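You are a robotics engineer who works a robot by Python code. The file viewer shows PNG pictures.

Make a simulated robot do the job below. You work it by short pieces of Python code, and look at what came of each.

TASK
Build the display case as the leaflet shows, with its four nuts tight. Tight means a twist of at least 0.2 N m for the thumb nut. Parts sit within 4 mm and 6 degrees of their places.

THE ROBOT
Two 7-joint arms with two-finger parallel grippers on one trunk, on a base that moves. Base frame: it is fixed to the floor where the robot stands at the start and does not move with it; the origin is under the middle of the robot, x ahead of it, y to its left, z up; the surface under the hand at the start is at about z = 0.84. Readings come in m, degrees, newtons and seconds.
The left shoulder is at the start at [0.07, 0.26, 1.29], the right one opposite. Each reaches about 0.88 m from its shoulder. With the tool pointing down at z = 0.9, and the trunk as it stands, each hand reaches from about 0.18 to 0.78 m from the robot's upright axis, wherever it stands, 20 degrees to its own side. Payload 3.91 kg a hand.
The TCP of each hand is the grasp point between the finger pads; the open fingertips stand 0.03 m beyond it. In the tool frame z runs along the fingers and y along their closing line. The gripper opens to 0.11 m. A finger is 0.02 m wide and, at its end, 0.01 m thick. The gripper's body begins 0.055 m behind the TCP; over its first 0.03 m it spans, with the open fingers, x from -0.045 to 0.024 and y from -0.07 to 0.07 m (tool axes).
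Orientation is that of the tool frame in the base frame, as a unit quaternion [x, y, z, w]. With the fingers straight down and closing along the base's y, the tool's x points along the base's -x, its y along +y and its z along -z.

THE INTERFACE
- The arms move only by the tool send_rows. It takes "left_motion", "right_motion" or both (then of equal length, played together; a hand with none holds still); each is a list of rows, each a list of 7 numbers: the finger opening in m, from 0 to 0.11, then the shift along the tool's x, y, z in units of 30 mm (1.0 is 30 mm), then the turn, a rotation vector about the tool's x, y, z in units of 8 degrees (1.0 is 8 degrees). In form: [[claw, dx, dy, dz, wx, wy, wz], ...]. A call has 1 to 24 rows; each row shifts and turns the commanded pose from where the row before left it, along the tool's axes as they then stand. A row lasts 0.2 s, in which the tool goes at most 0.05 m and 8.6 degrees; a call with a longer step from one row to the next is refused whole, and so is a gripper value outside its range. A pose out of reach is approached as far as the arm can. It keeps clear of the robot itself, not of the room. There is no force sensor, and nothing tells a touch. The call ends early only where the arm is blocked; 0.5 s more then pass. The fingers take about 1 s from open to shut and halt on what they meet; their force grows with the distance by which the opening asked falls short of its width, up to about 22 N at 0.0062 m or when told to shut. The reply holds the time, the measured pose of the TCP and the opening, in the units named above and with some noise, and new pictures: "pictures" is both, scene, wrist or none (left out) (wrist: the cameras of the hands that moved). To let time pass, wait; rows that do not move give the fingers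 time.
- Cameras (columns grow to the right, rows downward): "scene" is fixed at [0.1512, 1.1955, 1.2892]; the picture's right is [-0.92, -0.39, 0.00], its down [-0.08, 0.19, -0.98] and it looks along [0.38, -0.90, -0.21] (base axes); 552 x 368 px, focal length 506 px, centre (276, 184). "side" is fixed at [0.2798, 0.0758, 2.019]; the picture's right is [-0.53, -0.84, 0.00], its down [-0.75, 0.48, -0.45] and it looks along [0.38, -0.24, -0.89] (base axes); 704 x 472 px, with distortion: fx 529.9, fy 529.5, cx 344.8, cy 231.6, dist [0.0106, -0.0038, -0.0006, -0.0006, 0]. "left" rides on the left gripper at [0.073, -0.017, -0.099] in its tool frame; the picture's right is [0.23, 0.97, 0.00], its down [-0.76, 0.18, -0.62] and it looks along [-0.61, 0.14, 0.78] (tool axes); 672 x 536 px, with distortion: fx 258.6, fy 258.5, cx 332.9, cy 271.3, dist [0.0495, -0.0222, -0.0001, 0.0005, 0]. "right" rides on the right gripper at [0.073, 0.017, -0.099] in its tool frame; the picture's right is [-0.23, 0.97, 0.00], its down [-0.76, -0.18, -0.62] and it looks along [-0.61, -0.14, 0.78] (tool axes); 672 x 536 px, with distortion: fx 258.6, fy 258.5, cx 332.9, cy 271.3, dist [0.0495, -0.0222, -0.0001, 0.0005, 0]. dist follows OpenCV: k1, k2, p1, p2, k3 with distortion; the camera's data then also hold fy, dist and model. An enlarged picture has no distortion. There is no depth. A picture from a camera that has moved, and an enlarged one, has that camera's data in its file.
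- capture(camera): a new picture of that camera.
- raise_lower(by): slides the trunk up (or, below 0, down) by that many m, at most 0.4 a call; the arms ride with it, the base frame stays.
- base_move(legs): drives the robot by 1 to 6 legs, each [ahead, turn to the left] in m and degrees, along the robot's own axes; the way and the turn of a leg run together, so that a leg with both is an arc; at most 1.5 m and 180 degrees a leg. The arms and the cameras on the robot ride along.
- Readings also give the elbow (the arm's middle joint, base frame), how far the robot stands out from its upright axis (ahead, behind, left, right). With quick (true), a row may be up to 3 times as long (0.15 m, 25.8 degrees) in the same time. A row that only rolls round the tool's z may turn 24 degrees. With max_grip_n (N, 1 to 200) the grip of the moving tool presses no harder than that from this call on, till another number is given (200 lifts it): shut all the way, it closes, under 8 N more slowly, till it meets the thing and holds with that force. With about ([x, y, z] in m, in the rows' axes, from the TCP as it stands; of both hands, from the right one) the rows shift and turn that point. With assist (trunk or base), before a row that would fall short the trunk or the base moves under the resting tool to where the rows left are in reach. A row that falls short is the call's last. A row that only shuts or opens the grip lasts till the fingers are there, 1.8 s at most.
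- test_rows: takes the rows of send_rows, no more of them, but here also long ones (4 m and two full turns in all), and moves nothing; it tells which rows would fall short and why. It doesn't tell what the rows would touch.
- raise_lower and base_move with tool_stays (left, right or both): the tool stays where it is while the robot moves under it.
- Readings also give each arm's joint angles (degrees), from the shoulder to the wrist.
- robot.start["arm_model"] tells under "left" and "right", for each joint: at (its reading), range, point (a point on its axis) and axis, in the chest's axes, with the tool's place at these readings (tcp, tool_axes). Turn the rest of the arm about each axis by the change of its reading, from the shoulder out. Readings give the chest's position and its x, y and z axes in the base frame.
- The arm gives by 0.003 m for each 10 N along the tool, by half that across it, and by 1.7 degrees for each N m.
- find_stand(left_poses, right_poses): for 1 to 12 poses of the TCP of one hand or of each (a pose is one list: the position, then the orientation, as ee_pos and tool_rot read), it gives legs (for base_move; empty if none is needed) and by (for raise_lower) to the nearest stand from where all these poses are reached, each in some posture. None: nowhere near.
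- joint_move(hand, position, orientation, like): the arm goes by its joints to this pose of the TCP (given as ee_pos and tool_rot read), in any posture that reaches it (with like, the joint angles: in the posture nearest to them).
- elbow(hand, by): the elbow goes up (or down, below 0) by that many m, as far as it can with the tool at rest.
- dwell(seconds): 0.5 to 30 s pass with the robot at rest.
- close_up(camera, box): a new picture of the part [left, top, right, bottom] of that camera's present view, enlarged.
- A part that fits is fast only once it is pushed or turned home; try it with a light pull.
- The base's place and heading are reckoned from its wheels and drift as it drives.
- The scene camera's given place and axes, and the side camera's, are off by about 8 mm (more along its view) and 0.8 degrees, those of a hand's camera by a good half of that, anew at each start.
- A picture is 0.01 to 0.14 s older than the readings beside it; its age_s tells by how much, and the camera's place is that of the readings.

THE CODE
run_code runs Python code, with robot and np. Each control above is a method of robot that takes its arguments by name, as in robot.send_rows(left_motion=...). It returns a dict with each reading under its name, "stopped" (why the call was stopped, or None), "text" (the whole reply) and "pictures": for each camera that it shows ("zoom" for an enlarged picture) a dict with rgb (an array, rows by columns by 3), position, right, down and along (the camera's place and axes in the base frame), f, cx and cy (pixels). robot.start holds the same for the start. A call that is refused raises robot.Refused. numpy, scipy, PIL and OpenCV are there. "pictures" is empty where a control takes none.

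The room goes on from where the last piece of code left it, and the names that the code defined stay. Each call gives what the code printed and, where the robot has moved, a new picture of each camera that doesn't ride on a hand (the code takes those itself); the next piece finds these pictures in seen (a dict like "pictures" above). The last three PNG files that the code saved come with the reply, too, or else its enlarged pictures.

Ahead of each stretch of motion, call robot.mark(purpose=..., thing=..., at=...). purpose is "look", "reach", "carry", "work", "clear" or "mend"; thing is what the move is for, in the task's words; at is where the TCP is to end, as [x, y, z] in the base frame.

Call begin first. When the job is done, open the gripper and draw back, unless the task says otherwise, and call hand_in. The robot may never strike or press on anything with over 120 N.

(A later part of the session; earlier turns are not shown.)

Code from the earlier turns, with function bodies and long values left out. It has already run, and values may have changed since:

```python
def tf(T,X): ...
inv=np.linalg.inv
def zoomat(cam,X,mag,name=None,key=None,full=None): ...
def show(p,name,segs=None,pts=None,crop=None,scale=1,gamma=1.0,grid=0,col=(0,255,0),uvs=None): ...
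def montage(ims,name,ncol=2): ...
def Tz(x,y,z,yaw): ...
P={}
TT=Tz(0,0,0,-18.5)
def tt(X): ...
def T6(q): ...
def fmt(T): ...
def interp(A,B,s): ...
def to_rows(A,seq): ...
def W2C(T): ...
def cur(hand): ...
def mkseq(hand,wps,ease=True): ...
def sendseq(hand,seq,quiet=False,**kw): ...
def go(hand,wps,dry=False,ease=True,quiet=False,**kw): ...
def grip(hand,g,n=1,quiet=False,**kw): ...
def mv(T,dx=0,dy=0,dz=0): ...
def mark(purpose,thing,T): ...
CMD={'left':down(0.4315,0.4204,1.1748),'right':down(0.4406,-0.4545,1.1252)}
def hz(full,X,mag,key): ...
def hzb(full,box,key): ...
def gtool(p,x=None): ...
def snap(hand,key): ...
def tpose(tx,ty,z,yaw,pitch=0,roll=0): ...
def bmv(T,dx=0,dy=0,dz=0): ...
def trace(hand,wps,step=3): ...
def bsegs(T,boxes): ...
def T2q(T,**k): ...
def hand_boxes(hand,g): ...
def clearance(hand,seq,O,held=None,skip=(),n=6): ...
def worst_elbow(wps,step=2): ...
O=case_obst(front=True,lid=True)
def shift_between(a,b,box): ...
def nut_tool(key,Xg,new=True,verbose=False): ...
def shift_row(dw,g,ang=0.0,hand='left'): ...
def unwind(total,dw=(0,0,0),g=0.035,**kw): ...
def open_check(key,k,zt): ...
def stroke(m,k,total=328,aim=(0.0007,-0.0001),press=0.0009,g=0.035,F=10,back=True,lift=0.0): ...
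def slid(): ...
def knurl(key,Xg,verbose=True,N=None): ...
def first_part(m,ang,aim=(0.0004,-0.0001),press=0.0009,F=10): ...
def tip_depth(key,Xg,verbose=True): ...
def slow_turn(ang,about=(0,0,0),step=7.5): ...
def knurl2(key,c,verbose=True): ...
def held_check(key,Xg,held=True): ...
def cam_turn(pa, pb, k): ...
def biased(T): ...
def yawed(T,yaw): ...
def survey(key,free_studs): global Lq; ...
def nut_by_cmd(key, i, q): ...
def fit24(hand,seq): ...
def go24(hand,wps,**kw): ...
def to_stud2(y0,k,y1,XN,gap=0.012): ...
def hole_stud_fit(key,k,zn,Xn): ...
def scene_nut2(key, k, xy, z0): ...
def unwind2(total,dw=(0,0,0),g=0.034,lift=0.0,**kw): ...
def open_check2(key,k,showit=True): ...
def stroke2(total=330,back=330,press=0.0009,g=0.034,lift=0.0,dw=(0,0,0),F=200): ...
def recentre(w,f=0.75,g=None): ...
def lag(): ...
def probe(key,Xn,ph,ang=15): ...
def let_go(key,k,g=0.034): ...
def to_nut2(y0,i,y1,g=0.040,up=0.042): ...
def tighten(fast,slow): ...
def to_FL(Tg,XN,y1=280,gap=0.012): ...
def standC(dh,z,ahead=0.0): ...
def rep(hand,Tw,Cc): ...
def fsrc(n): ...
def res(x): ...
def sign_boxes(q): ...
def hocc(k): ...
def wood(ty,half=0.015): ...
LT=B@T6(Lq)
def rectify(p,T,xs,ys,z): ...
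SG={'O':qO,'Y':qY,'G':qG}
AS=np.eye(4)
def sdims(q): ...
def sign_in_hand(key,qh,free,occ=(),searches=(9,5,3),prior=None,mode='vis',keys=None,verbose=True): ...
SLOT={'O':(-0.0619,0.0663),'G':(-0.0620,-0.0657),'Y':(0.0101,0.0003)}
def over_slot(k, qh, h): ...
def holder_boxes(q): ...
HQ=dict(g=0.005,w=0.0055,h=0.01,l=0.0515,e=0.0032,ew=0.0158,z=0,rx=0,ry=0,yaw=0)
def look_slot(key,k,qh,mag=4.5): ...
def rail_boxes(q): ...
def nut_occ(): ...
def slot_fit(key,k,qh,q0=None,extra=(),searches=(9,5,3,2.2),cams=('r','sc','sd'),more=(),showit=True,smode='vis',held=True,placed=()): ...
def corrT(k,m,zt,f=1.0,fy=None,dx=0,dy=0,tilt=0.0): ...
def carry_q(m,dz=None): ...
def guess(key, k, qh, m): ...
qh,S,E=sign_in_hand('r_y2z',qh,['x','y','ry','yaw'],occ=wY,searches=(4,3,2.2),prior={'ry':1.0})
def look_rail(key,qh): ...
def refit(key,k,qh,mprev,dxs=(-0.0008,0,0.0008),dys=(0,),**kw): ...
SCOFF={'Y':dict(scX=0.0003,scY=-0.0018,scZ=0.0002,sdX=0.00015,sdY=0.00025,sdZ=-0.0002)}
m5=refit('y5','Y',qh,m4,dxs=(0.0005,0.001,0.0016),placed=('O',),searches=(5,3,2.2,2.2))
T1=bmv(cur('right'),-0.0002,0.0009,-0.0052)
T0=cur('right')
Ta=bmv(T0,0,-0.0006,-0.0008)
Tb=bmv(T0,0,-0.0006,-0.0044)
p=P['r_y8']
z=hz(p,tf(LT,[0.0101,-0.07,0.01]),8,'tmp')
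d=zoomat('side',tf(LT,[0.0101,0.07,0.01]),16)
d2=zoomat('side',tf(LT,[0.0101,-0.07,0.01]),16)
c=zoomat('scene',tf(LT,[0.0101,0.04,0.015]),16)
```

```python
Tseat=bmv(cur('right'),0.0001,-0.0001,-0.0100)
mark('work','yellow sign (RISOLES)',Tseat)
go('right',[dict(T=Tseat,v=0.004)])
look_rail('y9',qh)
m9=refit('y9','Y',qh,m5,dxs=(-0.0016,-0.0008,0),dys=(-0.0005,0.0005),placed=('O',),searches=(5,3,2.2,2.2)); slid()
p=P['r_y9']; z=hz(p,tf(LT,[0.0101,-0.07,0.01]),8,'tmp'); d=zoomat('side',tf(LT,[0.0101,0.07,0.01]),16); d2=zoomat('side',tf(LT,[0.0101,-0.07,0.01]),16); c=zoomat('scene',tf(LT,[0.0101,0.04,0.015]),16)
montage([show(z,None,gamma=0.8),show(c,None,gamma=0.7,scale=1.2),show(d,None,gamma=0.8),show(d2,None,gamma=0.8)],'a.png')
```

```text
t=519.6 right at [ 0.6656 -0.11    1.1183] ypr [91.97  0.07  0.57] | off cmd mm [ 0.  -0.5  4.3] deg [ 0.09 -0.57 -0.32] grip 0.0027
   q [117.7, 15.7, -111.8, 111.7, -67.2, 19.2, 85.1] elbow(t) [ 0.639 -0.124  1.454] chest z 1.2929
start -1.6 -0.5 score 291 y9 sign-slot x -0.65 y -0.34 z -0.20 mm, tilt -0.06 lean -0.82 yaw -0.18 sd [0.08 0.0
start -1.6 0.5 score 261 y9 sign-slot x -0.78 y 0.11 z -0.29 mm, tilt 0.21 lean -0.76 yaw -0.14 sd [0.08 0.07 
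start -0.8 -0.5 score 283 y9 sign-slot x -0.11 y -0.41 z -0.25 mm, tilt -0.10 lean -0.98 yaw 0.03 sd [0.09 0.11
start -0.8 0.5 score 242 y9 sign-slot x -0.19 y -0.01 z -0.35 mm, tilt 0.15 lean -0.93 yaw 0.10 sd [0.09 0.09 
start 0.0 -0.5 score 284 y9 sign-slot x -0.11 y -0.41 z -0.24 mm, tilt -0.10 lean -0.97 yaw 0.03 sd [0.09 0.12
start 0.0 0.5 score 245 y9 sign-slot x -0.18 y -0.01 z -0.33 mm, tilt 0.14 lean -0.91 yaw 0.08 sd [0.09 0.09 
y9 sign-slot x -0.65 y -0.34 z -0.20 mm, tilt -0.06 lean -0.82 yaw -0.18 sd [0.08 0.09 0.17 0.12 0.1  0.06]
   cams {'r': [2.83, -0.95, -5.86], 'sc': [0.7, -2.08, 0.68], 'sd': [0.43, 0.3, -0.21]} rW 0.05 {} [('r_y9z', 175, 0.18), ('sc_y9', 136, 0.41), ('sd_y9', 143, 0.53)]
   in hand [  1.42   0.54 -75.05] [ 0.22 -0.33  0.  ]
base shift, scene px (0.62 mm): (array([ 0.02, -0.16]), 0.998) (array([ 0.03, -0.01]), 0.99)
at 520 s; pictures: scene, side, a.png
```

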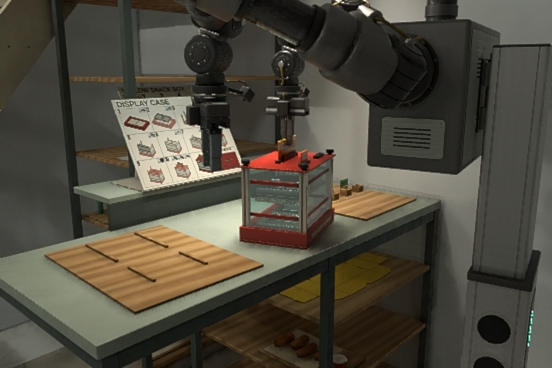

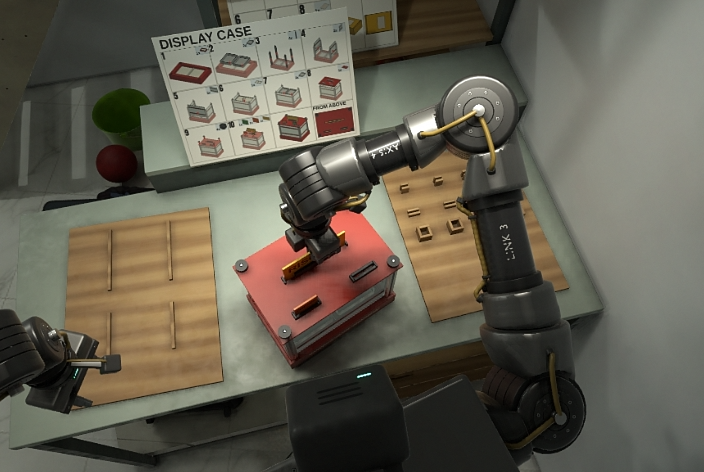

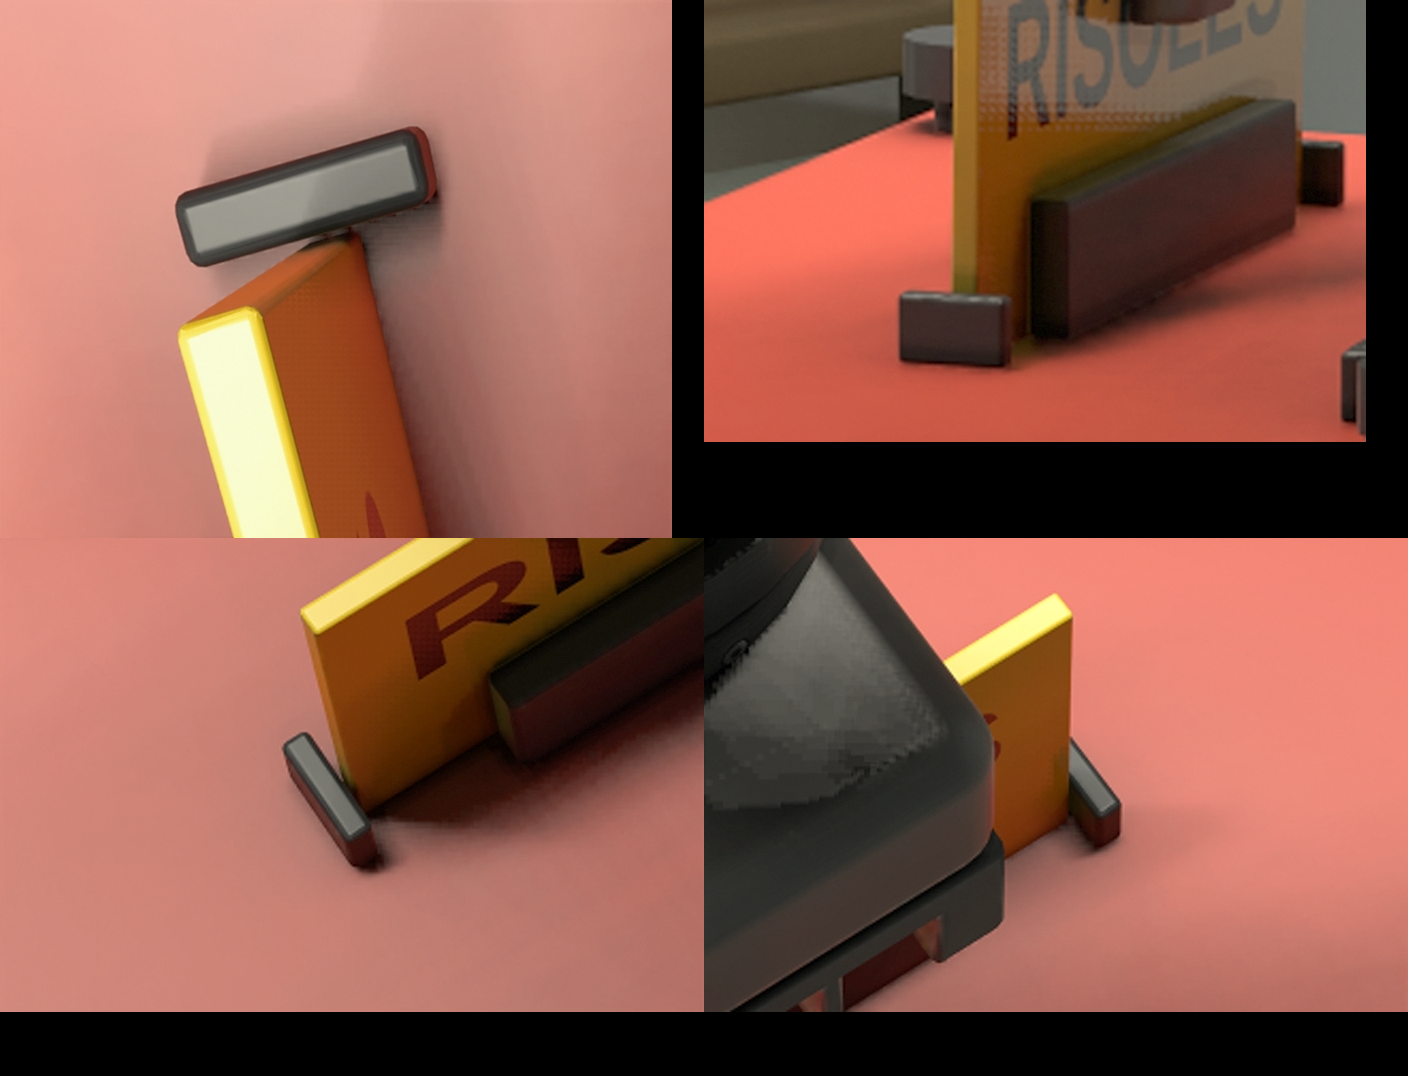

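```python
T0=bmv(Tseat,0.0003,0,0.0025)
mark('clear','yellow sign (RISOLES)',mv(T0,dz=0.04))
sendseq('right',[(W2C(T0),0.0),(W2C(T0),0.022)])
O['signY']=(LT@Tz(*SLOT['Y'],0,0),(0,0,0.03),(0.002,0.07,0.03))
qG=SG['G']; qG.update(L=0.05,H=0.038,ry=0.5,x=0.8266); O['signG']=(TT@T6(qG),(0,0,0.019),(0.002,0.025,0.019))
for s in(1,-1): O['wood%d'%s]=(TT,(0.8266+s*0.0055,-0.421,0.853),(0.003,0.016,0.006))
Tg=tpose(qG['x']+0.0003,qG['y']-0.0005,0.8690,90-18.5+0.3,-20)@Tz(0,0,-0.03,0); print(tt(Tg[:3,3]),Tg[:3,2]@TT[:3,:3])
wps=[dict(T=mv(T0,dz=0.042),v=0.014,b=0.012),dict(T=tpose(0.78,-0.17,1.145,80,-8),v=0.048,b=0.06,g=0.024),dict(T=mv(Tg,dz=0.06),v=0.045,b=0.02),dict(T=mv(Tg,dz=0.026),v=0.018,b=0.005),dict(T=Tg,v=0.011)]
seq=fit24('right',mkseq('right',wps)); print(len(seq)); clearance('right',seq,O,n=12); worst_elbow(wps,4); trace('right',wps,4)
print(robot.test_rows(right_motion=to_rows(CMD['right'],seq))['text'][:300])
c=zoomat('scene',tf(LT,[-0.02,0,0.03]),6); p=snap('right','r_y10'); z=hzb(p,[190,35,440,235],'r_y10z')
montage([show(c,None,gamma=0.7),show(z,None,gamma=0.8)],'a.png')
```

```text
t=520.2 right at [ 0.6662 -0.1106  1.1177] ypr [92.45 -0.08  0.08] | off cmd mm [ 0.3 -1.1  1.2] deg [-0.08 -0.08  0.17] grip 0.0221
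   q [117.7, 15.4, -111.9, 111.4, -67.3, 19.7, 84.4] elbow(t) [ 0.64  -0.12   1.454] chest z 1.2916
[ 0.8268 -0.4114  0.8972] [ 0.0018 -0.342  -0.9397]
rows 25 -> 24, max step 0.041 m 2.0 deg
24
closest: [('tip1', 'wood-1', 7, 23), ('tip-1', 'wood1', 8, 23), ('tip-1', 'signY', 9, 0), ('tip1', 'signY', 9, 1), ('tip1', 'signG', 10, 23), ('tip-1', 'signG', 10, 22), ('fin-1', 'signG', 11, 23), ('fin1', 'signG', 11, 23), ('fin-1', 'signY', 12, 0), ('fin1', 'signY', 12, 0), ('tip1', 'wood1', 16, 23), ('tip-1', 'wood-1', 16, 23)]
[(0, np.float64(0.0), np.float64(-0.129), 17), (4, np.float64(0.0), np.float64(-0.155), 20), (8, np.float64(0.0), np.float64(-0.247), 34), (12, np.float64(0.0), np.float64(-0.301), 43), (16, np.float64(0.0), np.float64(-0.34), 51), (20, np.float64(0.0), np.float64(-0.335), 51), (24, np.float64(0.0), np.float64(-0.321), 48)]
0 [0.666 0.107 1.128] [93. -0. -0.] [ 119.   16. -111.  111.  -68.   21.   84.] [ 0.636 -0.123  1.461] 0.0
4 [0.678 0.078 1.157] [91. -1. -0.] [ 123.   19. -112.  111.  -70.   25.   81.] [ 0.625 -0.149  1.479] 0.0
8 [ 0.735 -0.06   1.15 ] [85. -5. -0.] [ 125.   33. -122.  107.  -75.   22.   65.] [ 0.607 -0.239  1.469] 0.0
12 [ 0.786 -0.203  1.119] [ 79. -10.  -0.] [ 124.   42. -134.   94.  -77.   17.   47.] [ 0.594 -0.295  1.441] 0.0
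16 [ 0.81  -0.325  1.024] [ 75. -16.  -0.] [ 113.   46. -142.   79.  -69.   10.   36.] [ 0.602 -0.32   1.378] 0.0
20 [ 0.827 -0.411  0.946] [ 72. -20.  -0.] [  99.   45. -145.   59.  -59.   11.   28.] [ 0.618 -0.313  1.31 ] 0.0
24 [ 0.827 -0.411  0.897] [ 72. -20.  -0.] [  91.   43. -144.   53.  -54.   12.   29.] [ 0.625 -0.302  1.274] 0.0
every row is in reach
at 520 s; pictures: scene, side, a.png
```

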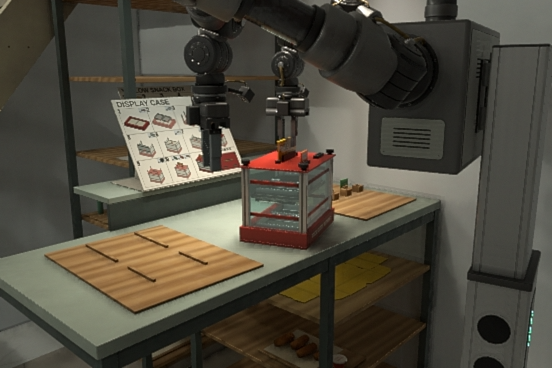

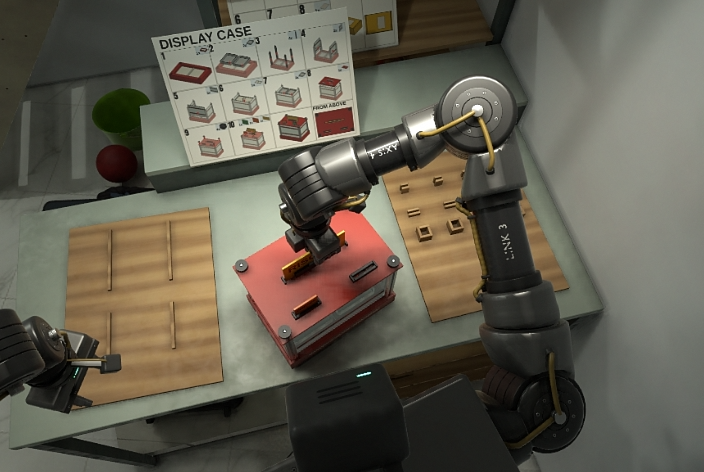

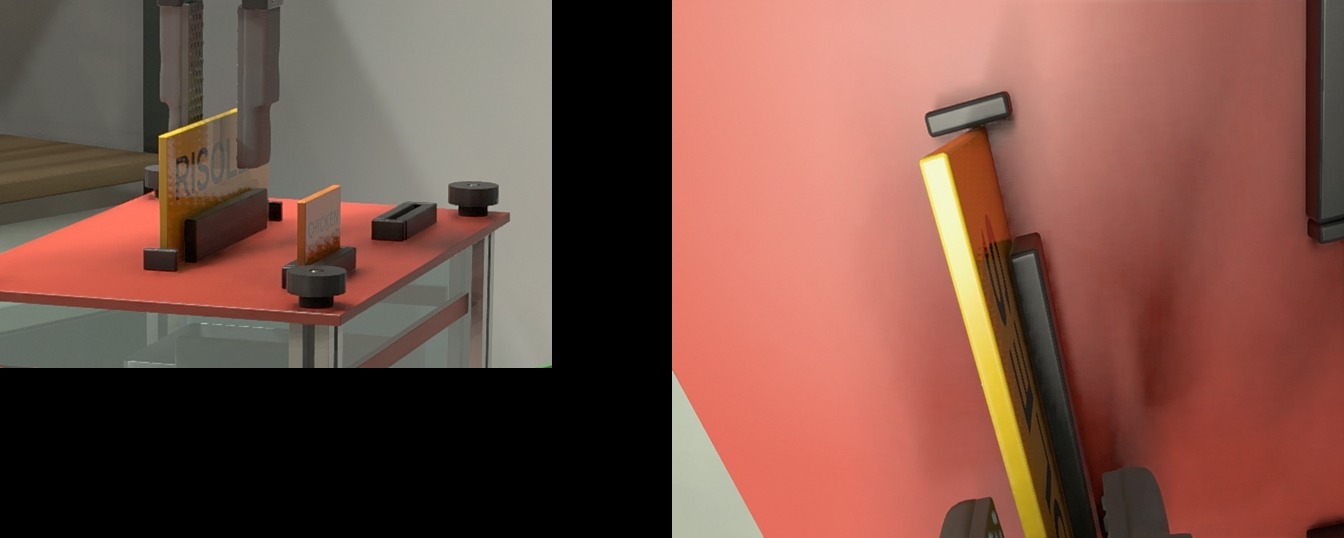

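```python
wps[1]['T']=tpose(0.78,-0.17,1.155,80,-8)
seq=fit24('right',mkseq('right',wps)); clearance('right',seq,{'wall':O['wall'],'riser':O['riser']},n=4)
print(hand_boxes('right',0.024).keys())
```

```text
rows 25 -> 24, max step 0.041 m 2.0 deg
closest: [('cam', 'wall', 43, 21), ('tip1', 'wall', 95, 22), ('tip-1', 'wall', 95, 22), ('fin1', 'wall', 103, 21)]
dict_keys(['tip1', 'tip-1', 'fin1', 'fin-1', 'mnt1', 'mnt-1', 'body', 'up', 'wrist', 'cam'])
at 520 s; pictures: none, as the robot has not moved
```

```python
mark('reach','green sign (CARROT)',Tg)
go24('right',wps)
p=snap('right','r_g1'); qh=T2q(inv(gtool(p)@AS)@TT@T6(qG),**sdims(qG)); print({k:round(v,4) for k,v in qh.items()})
z=hz(p,tf(TT@T6(qG),[0,-0.002,0.022]),3.2,'r_g1z')
S=bsegs(TT@T6(qG),sign_boxes(qG))
montage([show(p,None,gamma=0.8),show(z,None,segs=S,gamma=0.8)],'a.png')
```

```text
rows 25 -> 24, max step 0.041 m 2.0 deg
t=525.5 right at [ 0.6535 -0.6544  0.8983] ypr [ 71.67 -19.96   0.05] | off cmd mm [-0.1 -1.9  1.1] deg [ 0.03 -0.05 -0.11] grip 0.023
   q [85.8, 46.9, -124.4, 48.9, -64.8, 2.3, 18.0] elbow(t) [ 0.614 -0.317  1.252] chest z 1.29
{'t': 0.004, 'L': 0.05, 'H': 0.038, 'x': np.float64(0.0001), 'y': np.float64(0.0092), 'z': np.float64(-0.0505), 'rx': np.float64(20.0283), 'ry': np.float64(0.4508), 'yaw': np.float64(0.3311)}
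at 526 s; pictures: scene, side, a.png
```

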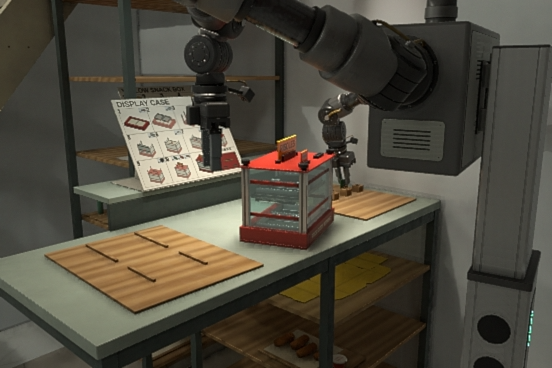

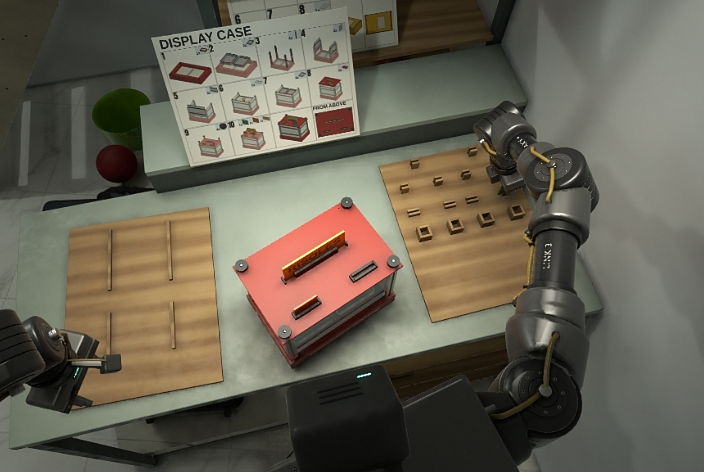

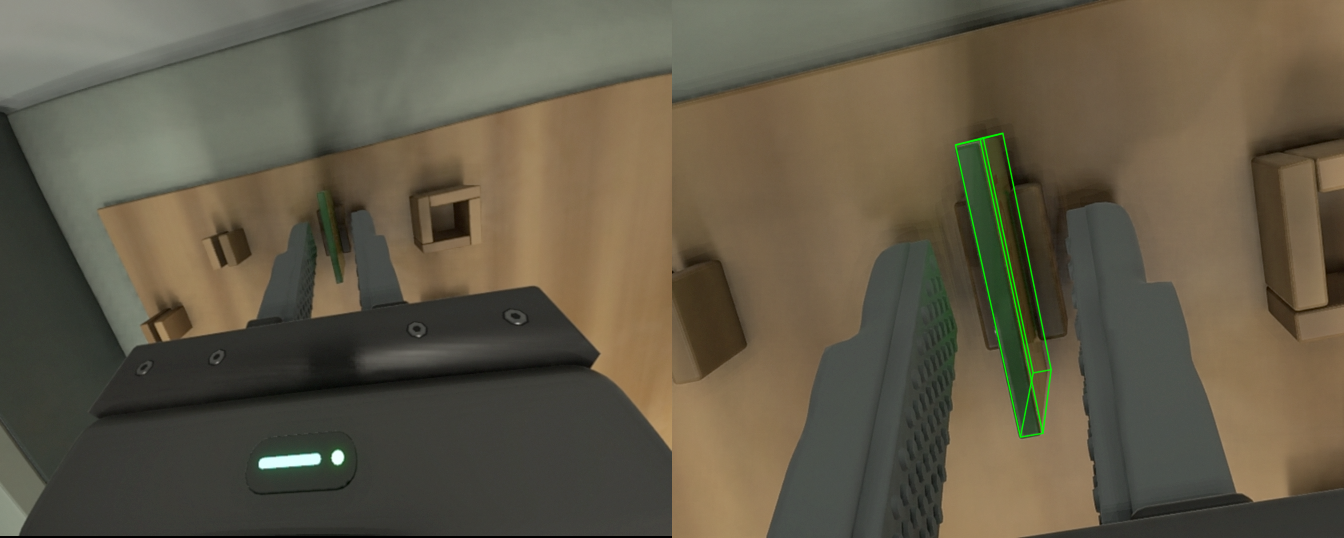

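```python
qh1,S,E=sign_in_hand('r_g1z',qh,['x','y','ry','yaw','L'],occ=wood(-0.421),searches=(4,3,2.2),prior={'ry':1.0,'L':0.0005})
assert abs(qh1['x'])<0.0015
grip('right',0.0)
qh=dict(qh1,x=0.0002,ry=0,yaw=0,L=0.05)
p=snap('right','r_g2'); z=hz(p,tf(gtool(p)@AS@T6(qh),[0,-0.008,0.022]),3.6,'r_g2z')
qh,S,E=sign_in_hand('r_g2z',qh,['x','y','ry','yaw'],occ=wood(-0.421),searches=(4,3,2.2),prior={'ry':0.5,'yaw':0.5})
qn=dict(qh,x=0.0002,ry=0,yaw=0.1)
T0=cur('right'); Th=bmv(over_slot('G',qn,0.0145),0.0002,0.0005); print(fmt(Th))
for k in('signG','wood1','wood-1'): O.pop(k,None)
wps=[dict(T=mv(T0,dz=0.028),v=0.014,b=0.008),dict(T=tpose(0.73,-0.22,1.14,80,-20),v=0.045,b=0.07),dict(T=mv(Th,dz=1.142-Th[2,3]),v=0.045,b=0.015),dict(T=Th,v=0.008)]
seq=fit24('right',mkseq('right',wps)); print(len(seq)); clearance('right',seq,O,held=(AS@T6(qh),sign_boxes(qh),0.004),n=10); worst_elbow(wps,4); trace('right',wps,5)
print(robot.test_rows(right_motion=to_rows(CMD['right'],seq))['text'][:300])
montage([show(P['r_g2z'],None,segs=S,gamma=0.7,uvs=E[0][:,2:4]),show(P['r_g2z'],None,gamma=0.7)],'a.png')
```

```text
r_g1z in hand: xyz [  0.96   9.55 -50.47] rx ry yaw [20.03 -0.32  0.09] t L H [ 4.   49.92 38.  ] pts [119] res [0.18]
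t=526.3 right at [ 0.6538 -0.653   0.8979] ypr [ 71.68 -20.05  -0.02] | off cmd mm [ 0.2 -0.5  0.7] deg [-0.04  0.04 -0.13] grip 0.003
   q [85.7, 46.8, -124.4, 48.7, -64.8, 2.4, 18.0] elbow(t) [ 0.615 -0.317  1.254] chest z 1.29
r_g2z in hand: xyz [  0.25   9.27 -50.47] rx ry yaw [20.03 -0.31  0.17] t L H [ 4. 50. 38.] pts [47] res [0.3]
[ 0.5959 -0.1684  1.1149] ypr [ 91.96 -20.03   0.04]
22
closest: [('held0', 'hold-1', 5, 21), ('held0', 'table', 12, 0), ('held0', 'lid', 15, 21), ('held0', 'nutFR', 23, 21), ('tip1', 'hold-1', 24, 21), ('tip-1', 'hold-1', 24, 21), ('held0', 'paneF', 25, 21), ('held0', 'studFR', 30, 17), ('tip1', 'table', 31, 0), ('tip-1', 'table', 31, 0)]
[(0, np.float64(0.0), np.float64(-0.325), 49), (4, np.float64(0.0), np.float64(-0.352), 54), (8, np.float64(0.0), np.float64(-0.327), 47), (12, np.float64(0.0), np.float64(-0.255), 34), (16, np.float64(0.0), np.float64(-0.142), 17), (20, np.float64(0.0), np.float64(-0.098), 11), (21, np.float64(0.0), np.float64(-0.099), 11)]
0 [ 0.827 -0.411  0.908] [ 72. -20.  -0.] [  87.   47. -124.   50.  -66.    2.   18.] [ 0.614 -0.317  1.258] 0.0
5 [ 0.791 -0.341  1.004] [ 75. -20.  -0.] [ 102.   54. -120.   80.  -82.   -6.   33.] [ 0.588 -0.351  1.326] 0.0
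10 [ 0.726 -0.21   1.13 ] [ 81. -20.   0.] [ 130.   42. -136.  112.  -82.   11.   60.] [ 0.578 -0.298  1.463] 0.0
15 [ 0.648 -0.036  1.141] [ 89. -20.   0.] [ 128.   20. -121.  128.  -78.   20.   89.] [ 0.608 -0.163  1.5  ] 0.0
20 [0.619 0.029 1.121] [ 92. -20.   0.] [ 124.   10. -117.  128.  -75.   20.   98.] [ 0.618 -0.091  1.491] 0.0
21 [0.619 0.029 1.115] [ 92. -20.   0.] [ 123.   10. -117.  128.  -75.   19.   98.] [ 0.62  -0.089  1.487] 0.0
every row is in reach
at 526 s; pictures: scene, side, a.png
```

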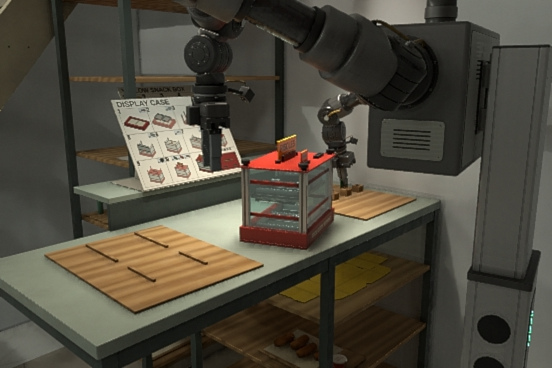

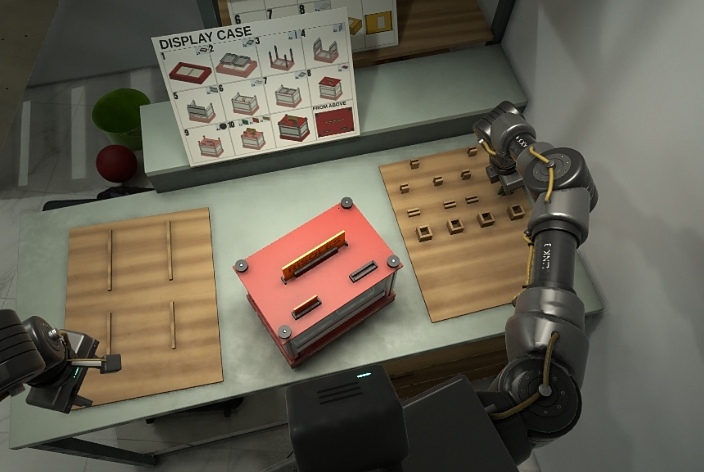

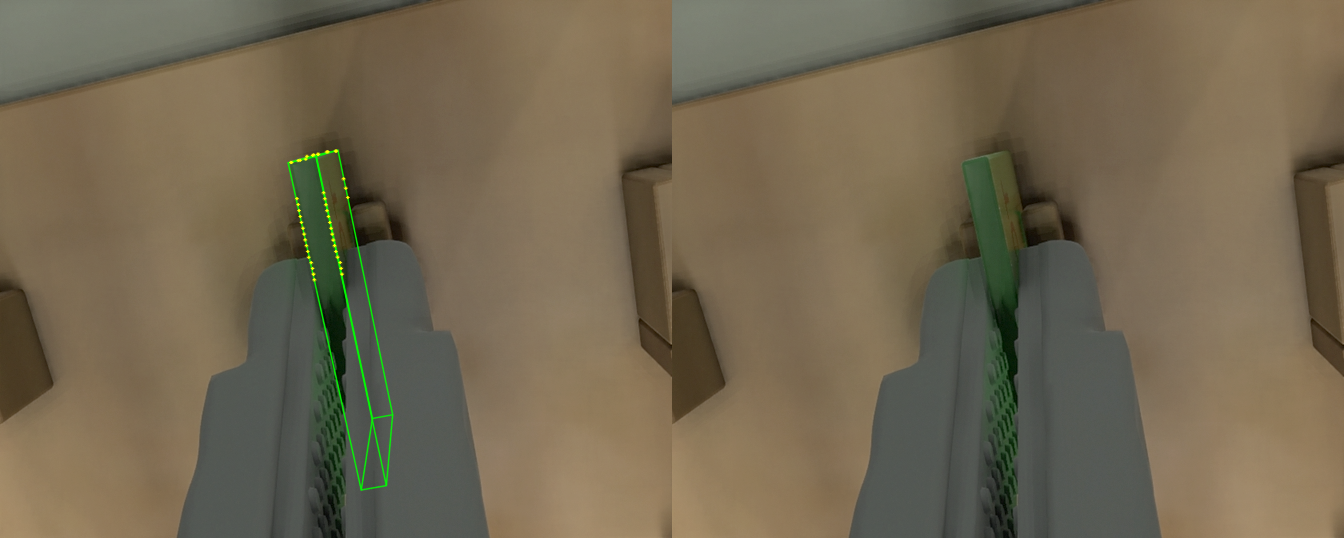

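```python
mark('carry','green sign (CARROT)',Th)
go24('right',wps)
clearance('right',[(W2C(mv(cur('right'),dz=-0.02)),0.022)],{k:O[k] for k in('signY','signO','hold-1','nutFR','rail')},n=6)
p,z,c,d,Ts=look_slot('g3','G',qh,mag=5)
S=bsegs(Ts,sign_boxes(qh))+bsegs(LT@Tz(*SLOT['G'],0,0),holder_boxes(HQ))
print('sign in slot frame',{k:round(v,4) for k,v in T2q(inv(LT@Tz(*SLOT['G'],0,0))@Ts).items()})
montage([show(z,None,gamma=0.7),show(z,None,gamma=0.7,segs=S),show(c,None,gamma=0.7,scale=1.22),show(d,None,gamma=0.8)],'a.png')
```

```text
t=531.2 right at [ 0.5957 -0.1695  1.1154] ypr [ 91.57 -19.97   0.1 ] | off cmd mm [-0.3 -1.1  0.5] deg [ 0.06 -0.05 -0.37] grip 0.003
   q [126.7, 8.0, -121.9, 127.9, -68.9, 18.7, 99.4] elbow(t) [ 0.61  -0.083  1.506] chest z 1.292
closest: [('tip-1', 'hold-1', 5, 0), ('tip1', 'hold-1', 5, 0), ('body', 'signY', 21, 0), ('fin-1', 'hold-1', 28, 0), ('fin1', 'hold-1', 28, 0), ('tip1', 'nutFR', 37, 0)]
sign in slot frame {'x': np.float64(-0.0001), 'y': np.float64(-0.0004), 'z': np.float64(0.0157), 'rx': np.float64(0.0712), 'ry': np.float64(-0.3537), 'yaw': np.float64(-0.1977)}
at 531 s; pictures: scene, side, a.png
```

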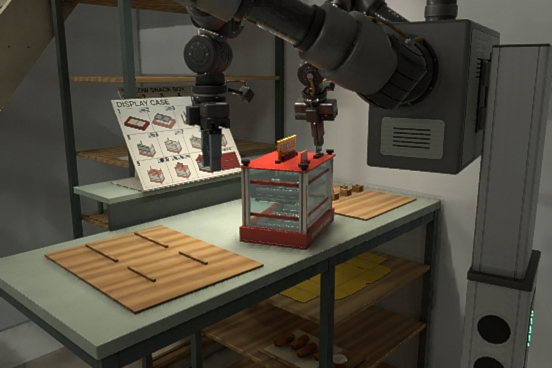

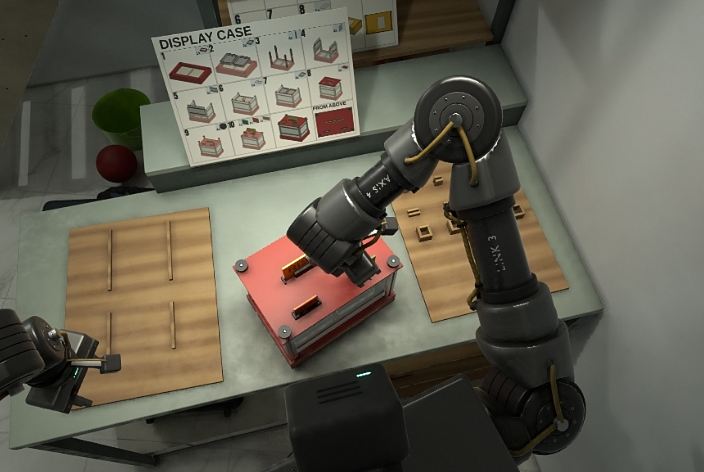

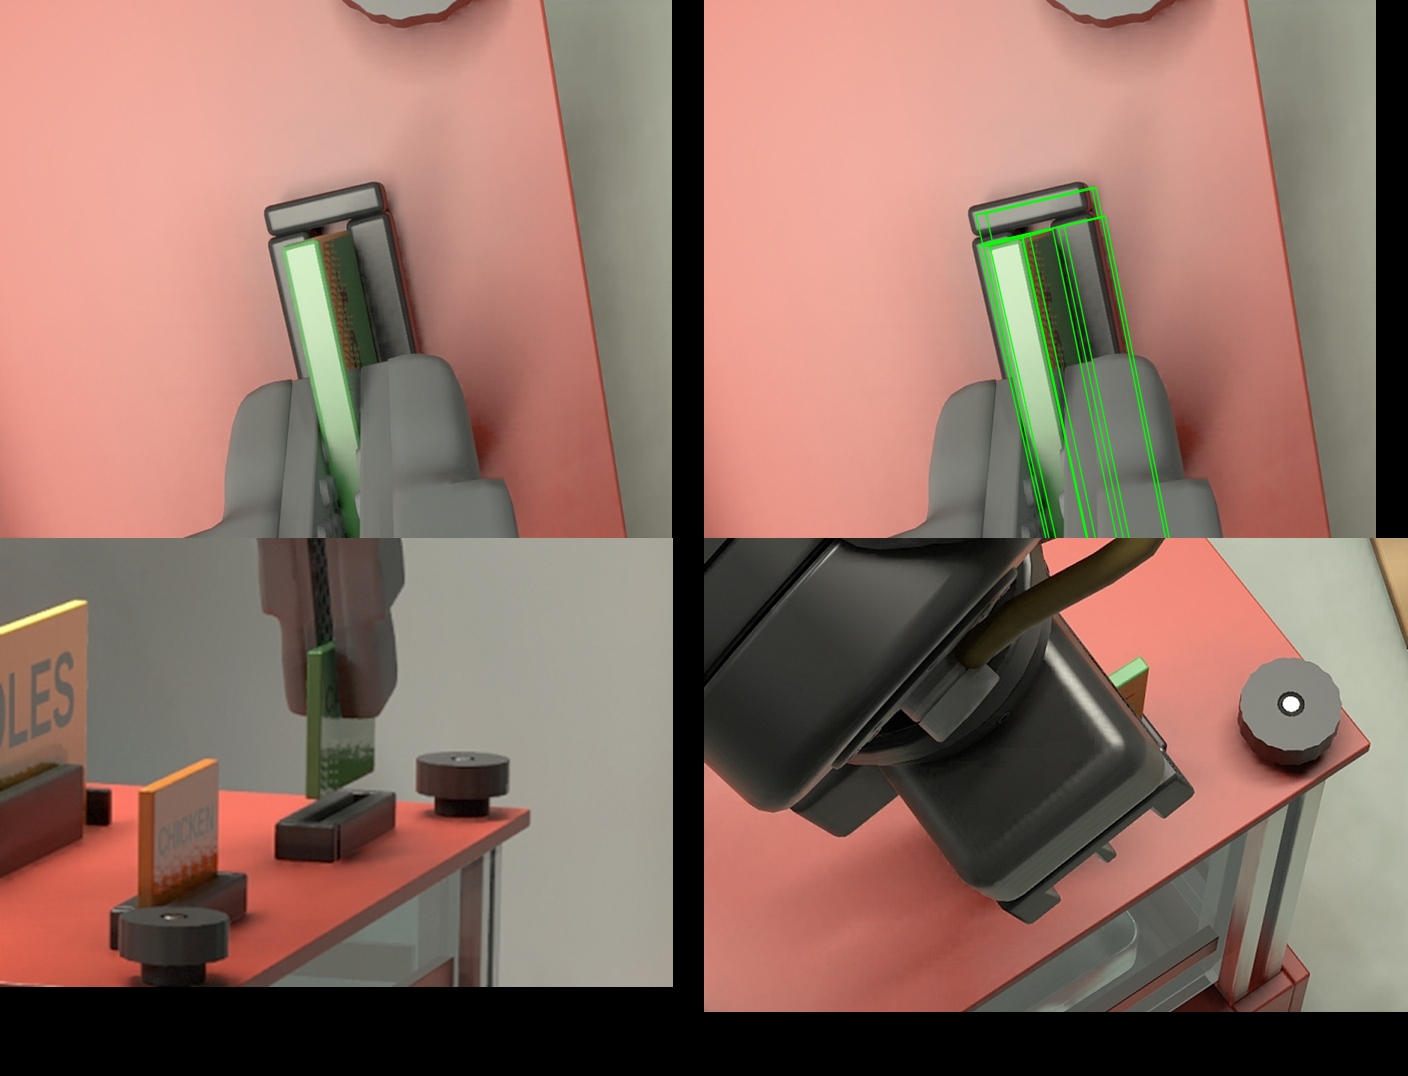

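```python
SCOFF['G']=dict(scX=0.0003,scY=-0.0015,scZ=0.0001)
m=slot_fit('g3','G',qh,q0=dict(rX=0.0012,sx=-0.0012,sz=0.0163,rZ=-0.0007,rY=-0.0009,sy=0.0005,**SCOFF['G']),cams=('r','sc'),extra=('e',),placed=('O','Y'),searches=(6,4,3,2.2))
```

```text
g3 sign-slot x -2.03 y 1.47 z 16.88 mm, tilt -0.09 lean 0.36 yaw -0.49 sd [0.1  0.39 0.15 0.27 0.16 0.21]
   cams {'r': [1.39, -1.48, 4.23], 'sc': [18.09, -62.19, -10.33]} rW -0.00 {'e': 3.32} [('r_g3z', 117, 0.21), ('sc_g3', 73, 0.27)]
   in hand [ -0.24   7.53 -45.27] [20.88  0.48  0.15]
at 531 s; pictures: a.png
```

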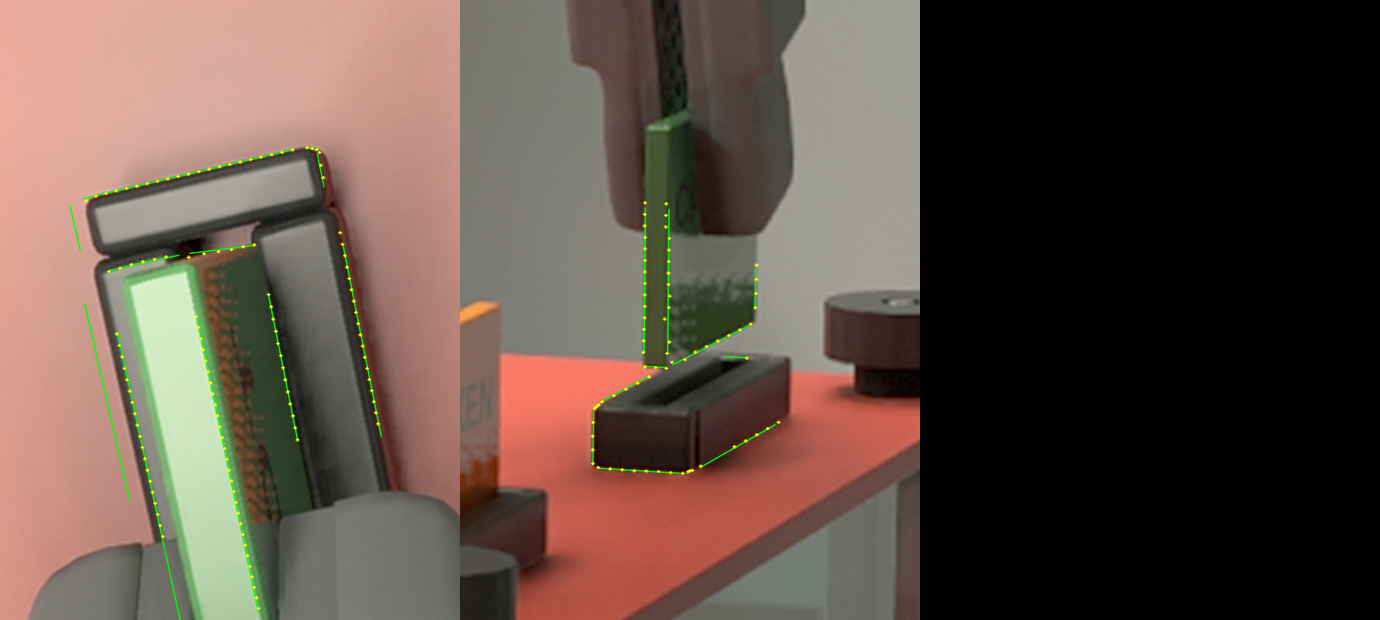

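```python
s_=open('/workdir/lib9.py').read()
s_=s_.replace("r.append(edge_res(P[kk],sg,E)*np.sqrt(4/np.maximum(np.bincount(j)[j],4)))","e_=edge_res(P[kk],sg,E); c_=max(se/4,0.7); r.append(np.sign(e_)*c_*np.sqrt(np.log1p((e_/c_)**2))*np.sqrt(4/np.maximum(np.bincount(j)[j],4)))")
s_=s_.replace("            return np.concatenate(r+[","            if held and 'r' in cams: ei=err6(inv(Tt@AS)@frames(qq,'r')[1],T6(qh)); r.append(ei/np.array([0.0002,0.0003,0.0007,0.003,0.004,0.005]))\n            return np.concatenate(r+[")
s_=s_.replace("loss='cauchy',f_scale=max(se/4,0.7),x_scale='jac'","x_scale='jac'")
s_=s_.replace("    segs=model(q); sd=","    segs=model(q); q['cost']=s.cost; sd=")
open('/workdir/lib9.py','w').write(s_); exec(s_)
m=slot_fit('g3','G',qh,q0=dict(rX=0.0010,sx=-0.0011,sz=0.0166,rZ=-0.0009,rY=-0.0010,sy=0.0006,**SCOFF['G']),cams=('r','sc'),extra=('e',),placed=('O','Y'),searches=(4,3,2.2,2.2),smode='sil')
```

```text
g3 sign-slot x -1.32 y 1.66 z 16.05 mm, tilt 0.05 lean -0.37 yaw -0.06 sd [0.08 0.23 0.12 0.12 0.12 0.15]
   cams {'r': [1.06, -2.07, -0.34], 'sc': [0.1, -2.19, 0.44]} rW -0.14 {'e': 2.97} [('r_g3z', 111, 0.13), ('sc_g3', 73, 0.55)]
   in hand [  0.14   9.28 -50.41] [20.02 -0.27  0.18]
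at 531 s; pictures: a.png
```

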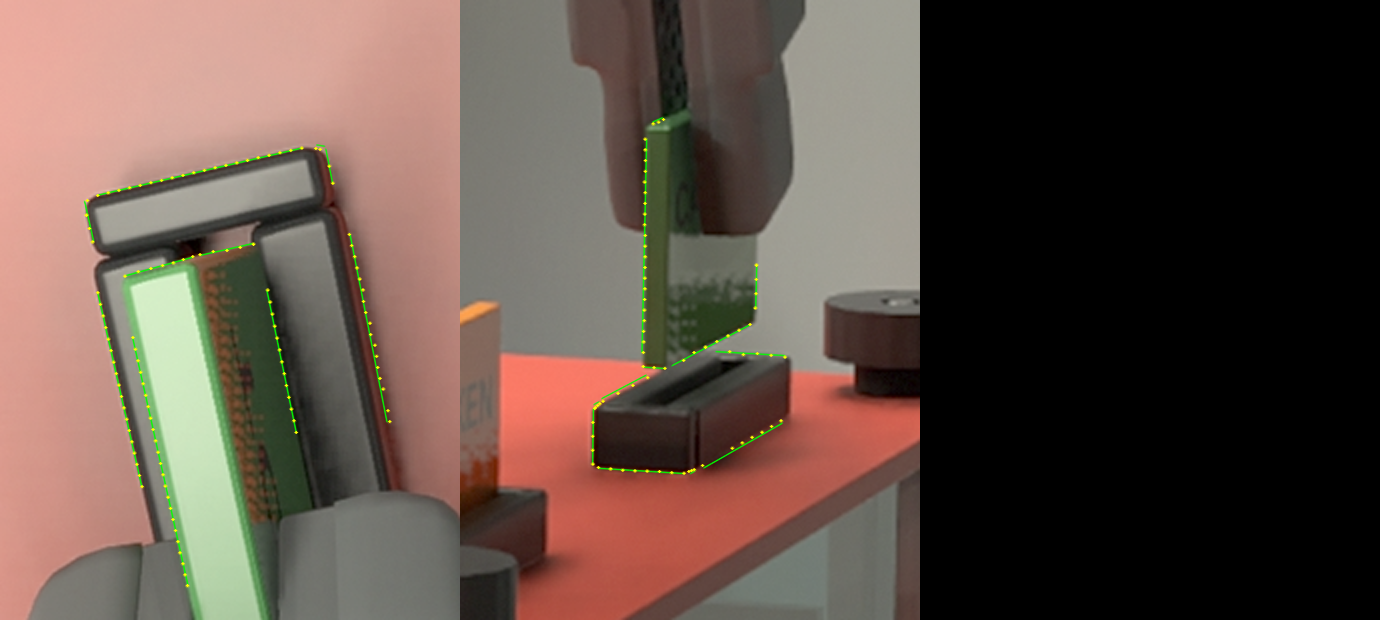

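```python
m=slot_fit('g3','G',qh,q0=dict(rX=0.0010,sx=-0.0012,sz=0.0161,rZ=-0.0004,rY=-0.0011,sy=0.0007,**SCOFF['G']),cams=('r','sc'),placed=('O','Y'),searches=(4,3,2.2,2.2),smode='sil',showit=False)
T1=corrT('G',m,0.0116,fy=0.5,dx=-0.0006,dy=0.0004)
mark('carry','green sign (CARROT)',T1)
go('right',[dict(T=T1,v=0.003)])
look_slot('g4','G',qh,mag=5)
KW=dict(cams=('r','sc'),placed=('O','Y'),searches=(5,3,2.2,2.2),smode='sil')
m4=refit('g4','G',qh,m,dxs=(-0.0008,0,0.0008),dys=(-0.0008,0,0.0008),**KW)
```

```text
g3 sign-slot x -1.27 y 0.73 z 15.74 mm, tilt 0.05 lean -0.72 yaw -0.16 sd [0.07 0.05 0.11 0.12 0.13 0.15]
   cams {'r': [1.01, -1.15, -0.21], 'sc': [0.38, -2.35, 0.56]} rW -0.09 {} [('r_g3z', 111, 0.28), ('sc_g3', 78, 0.55)]
   in hand [  0.12   9.33 -50.58] [20.04 -0.65 -0.02]
t=531.9 right at [ 0.5966 -0.1701  1.1131] ypr [ 92.15 -19.71   0.08] | off cmd mm [-0.1 -1.4  2.3] deg [ 0.32 -0.03  0.12] grip 0.003
   q [126.4, 8.1, -122.1, 127.9, -68.9, 18.1, 98.9] elbow(t) [ 0.613 -0.082  1.502] chest z 1.292
start -0.8 -0.8 score 101 g4 sign-slot x -0.30 y -0.30 z 12.88 mm, tilt 0.02 lean -0.18 yaw 0.64 sd [0.07 0.05 
start -0.8 0.0 score 93 g4 sign-slot x -0.29 y -0.29 z 12.82 mm, tilt 0.05 lean -0.20 yaw 0.62 sd [0.07 0.05 
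start -0.8 0.8 score 84 g4 sign-slot x -0.41 y 0.47 z 13.02 mm, tilt 0.02 lean -0.21 yaw 0.72 sd [0.07 0.05 0
start 0.0 -0.8 score 106 g4 sign-slot x 0.23 y -1.06 z 13.06 mm, tilt 0.03 lean -0.17 yaw 0.67 sd [0.06 0.05 0
start 0.0 0.0 score 74 g4 sign-slot x 0.50 y -0.28 z 12.62 mm, tilt -0.01 lean -0.05 yaw 0.00 sd [0.07 0.05 
start 0.0 0.8 score 68 g4 sign-slot x 0.47 y 0.62 z 12.61 mm, tilt 0.03 lean -0.07 yaw 0.11 sd [0.07 0.06 0.
start 0.8 -0.8 score 76 g4 sign-slot x 0.52 y -1.07 z 12.11 mm, tilt -0.00 lean -0.06 yaw 0.10 sd [0.07 0.05 
start 0.8 0.0 score 94 g4 sign-slot x 0.45 y -0.28 z 12.15 mm, tilt 0.00 lean -0.07 yaw 0.33 sd [0.07 0.05 0
start 0.8 0.8 score 86 g4 sign-slot x 0.41 y 0.52 z 12.18 mm, tilt 0.03 lean -0.10 yaw 0.44 sd [0.07 0.05 0.
g4 sign-slot x 0.23 y -1.06 z 13.06 mm, tilt 0.03 lean -0.17 yaw 0.67 sd [0.06 0.05 0.13 0.12 0.12 0.14]
   cams {'r': [1.11, -0.07, -0.4], 'sc': [-0.25, -2.13, 0.22]} rW -0.27 {} [('r_g4z', 106, 0.34), ('sc_g4', 77, 0.53)]
   in hand [  0.1    9.24 -50.35] [19.98 -0.17  0.31]
at 532 s; pictures: scene, side, a.png
```

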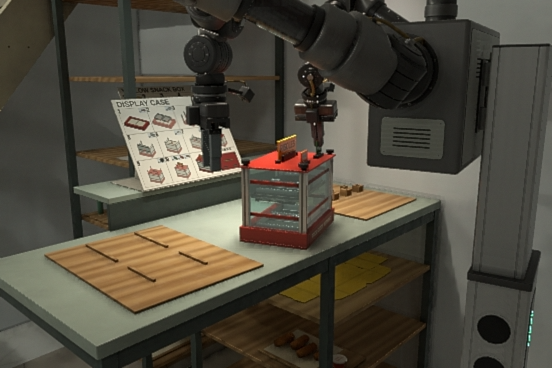

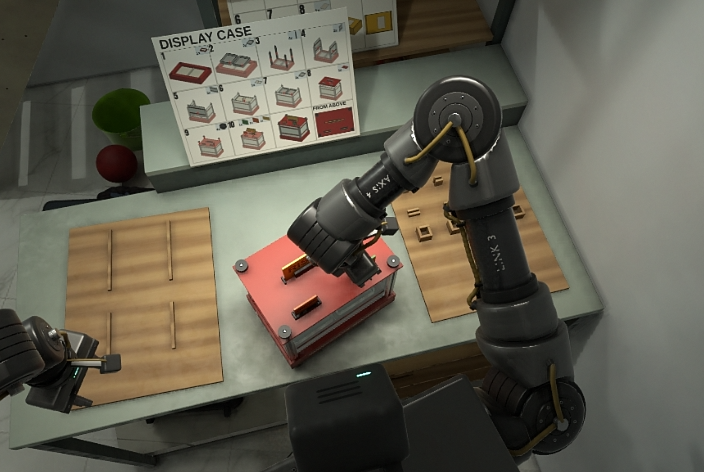

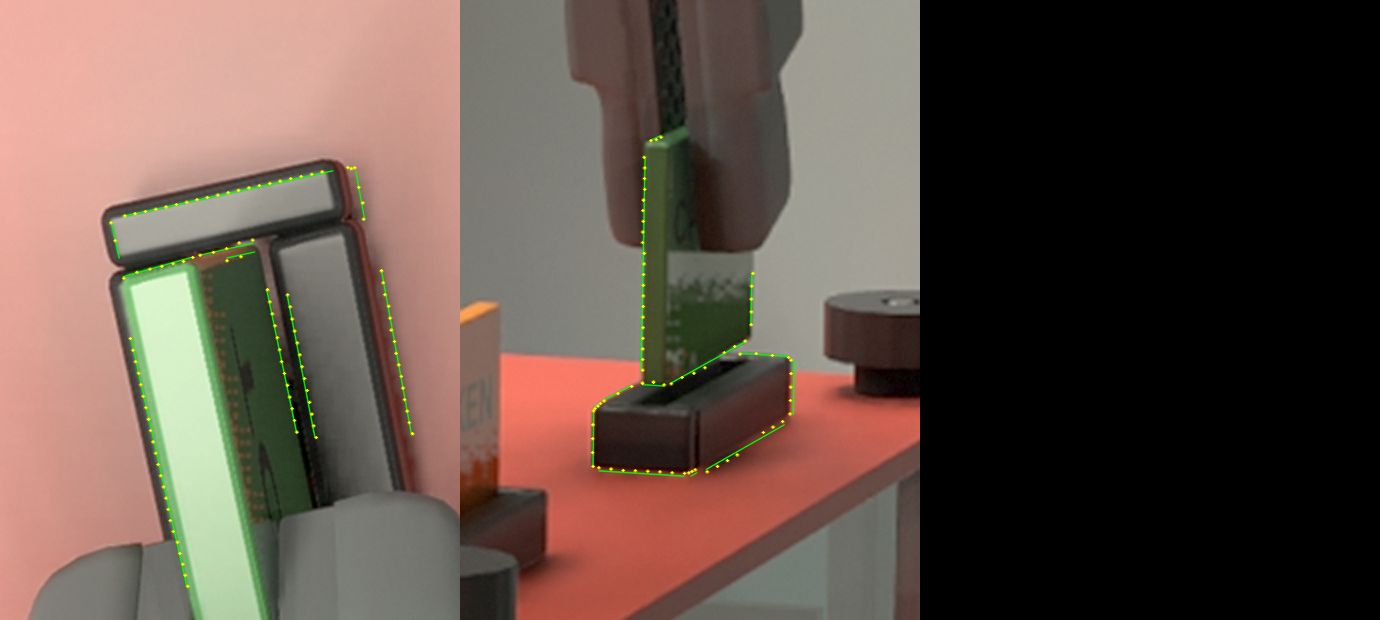

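```python
q0=guess('g4','G',qh,m); q0['sx']-=0.0008; q0['rX']+=0.0008; q0['sy']-=0.0003; q0['rY']+=0.0003; q0.update(SCOFF['G'])
m4=slot_fit('g4','G',qh,q0=q0,showit=False,**dict(KW,searches=(3,2.2,2.2)))
assert abs(m4['sx'])<0.0005 and abs(m4['sy'])<0.0005
Tb=corrT('G',m4,0.0074,f=0.0,fy=0.55,dx=0.0001,dy=0.0003); T0=cur('right'); Ta=mv(Tb,dz=(T0[2,3]-Tb[2,3])-0.0012)
sendseq('right',[(W2C(Ta),0.0),(W2C(interp(Ta,Tb,0.3)),0.0),(W2C(interp(Ta,Tb,0.62)),0.0),(W2C(Tb),0.0)])
p,z,c,d,Ts=look_slot('g5','G',qh,mag=5)
print('sign in slot frame',{k:round(v,4) for k,v in T2q(inv(LT@Tz(*SLOT['G'],0,0))@Ts).items()})
print(shift_between(P['sc_g4'],P['sc_g5'],(240,85,275,130)))
montage([show(z,None,gamma=0.7,crop=(220,140,450,400),scale=2),show(c,None,gamma=0.7,crop=(170,60,400,320),scale=2)],'a.png')
```

```text
g4 sign-slot x -0.29 y -0.29 z 12.83 mm, tilt 0.05 lean -0.19 yaw 0.61 sd [0.07 0.05 0.14 0.13 0.12 0.14]
   cams {'r': [1.63, -0.85, -0.16], 'sc': [0.1, -2.5, 0.49]} rW -0.22 {} [('r_g4z', 98, 0.36), ('sc_g4', 77, 0.6)]
   in hand [  0.11   9.24 -50.34] [19.98 -0.17  0.31]
t=532.9 right at [ 0.5972 -0.17    1.1073] ypr [ 91.66 -19.95   0.08] | off cmd mm [ 0.4 -1.6  1.9] deg [ 0.08 -0.04 -0.03] grip 0.003
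   q [125.6, 7.8, -122.3, 127.5, -68.9, 17.6, 99.3] elbow(t) [ 0.613 -0.078  1.502] chest z 1.292
sign in slot frame {'x': np.float64(0.0014), 'y': np.float64(-0.0012), 'z': np.float64(0.0067), 'rx': np.float64(0.053), 'ry': np.float64(-0.3044), 'yaw': np.float64(-0.2059)}
(array([-3.46, 15.09]), 0.985)
at 533 s; pictures: scene, side, a.png
```

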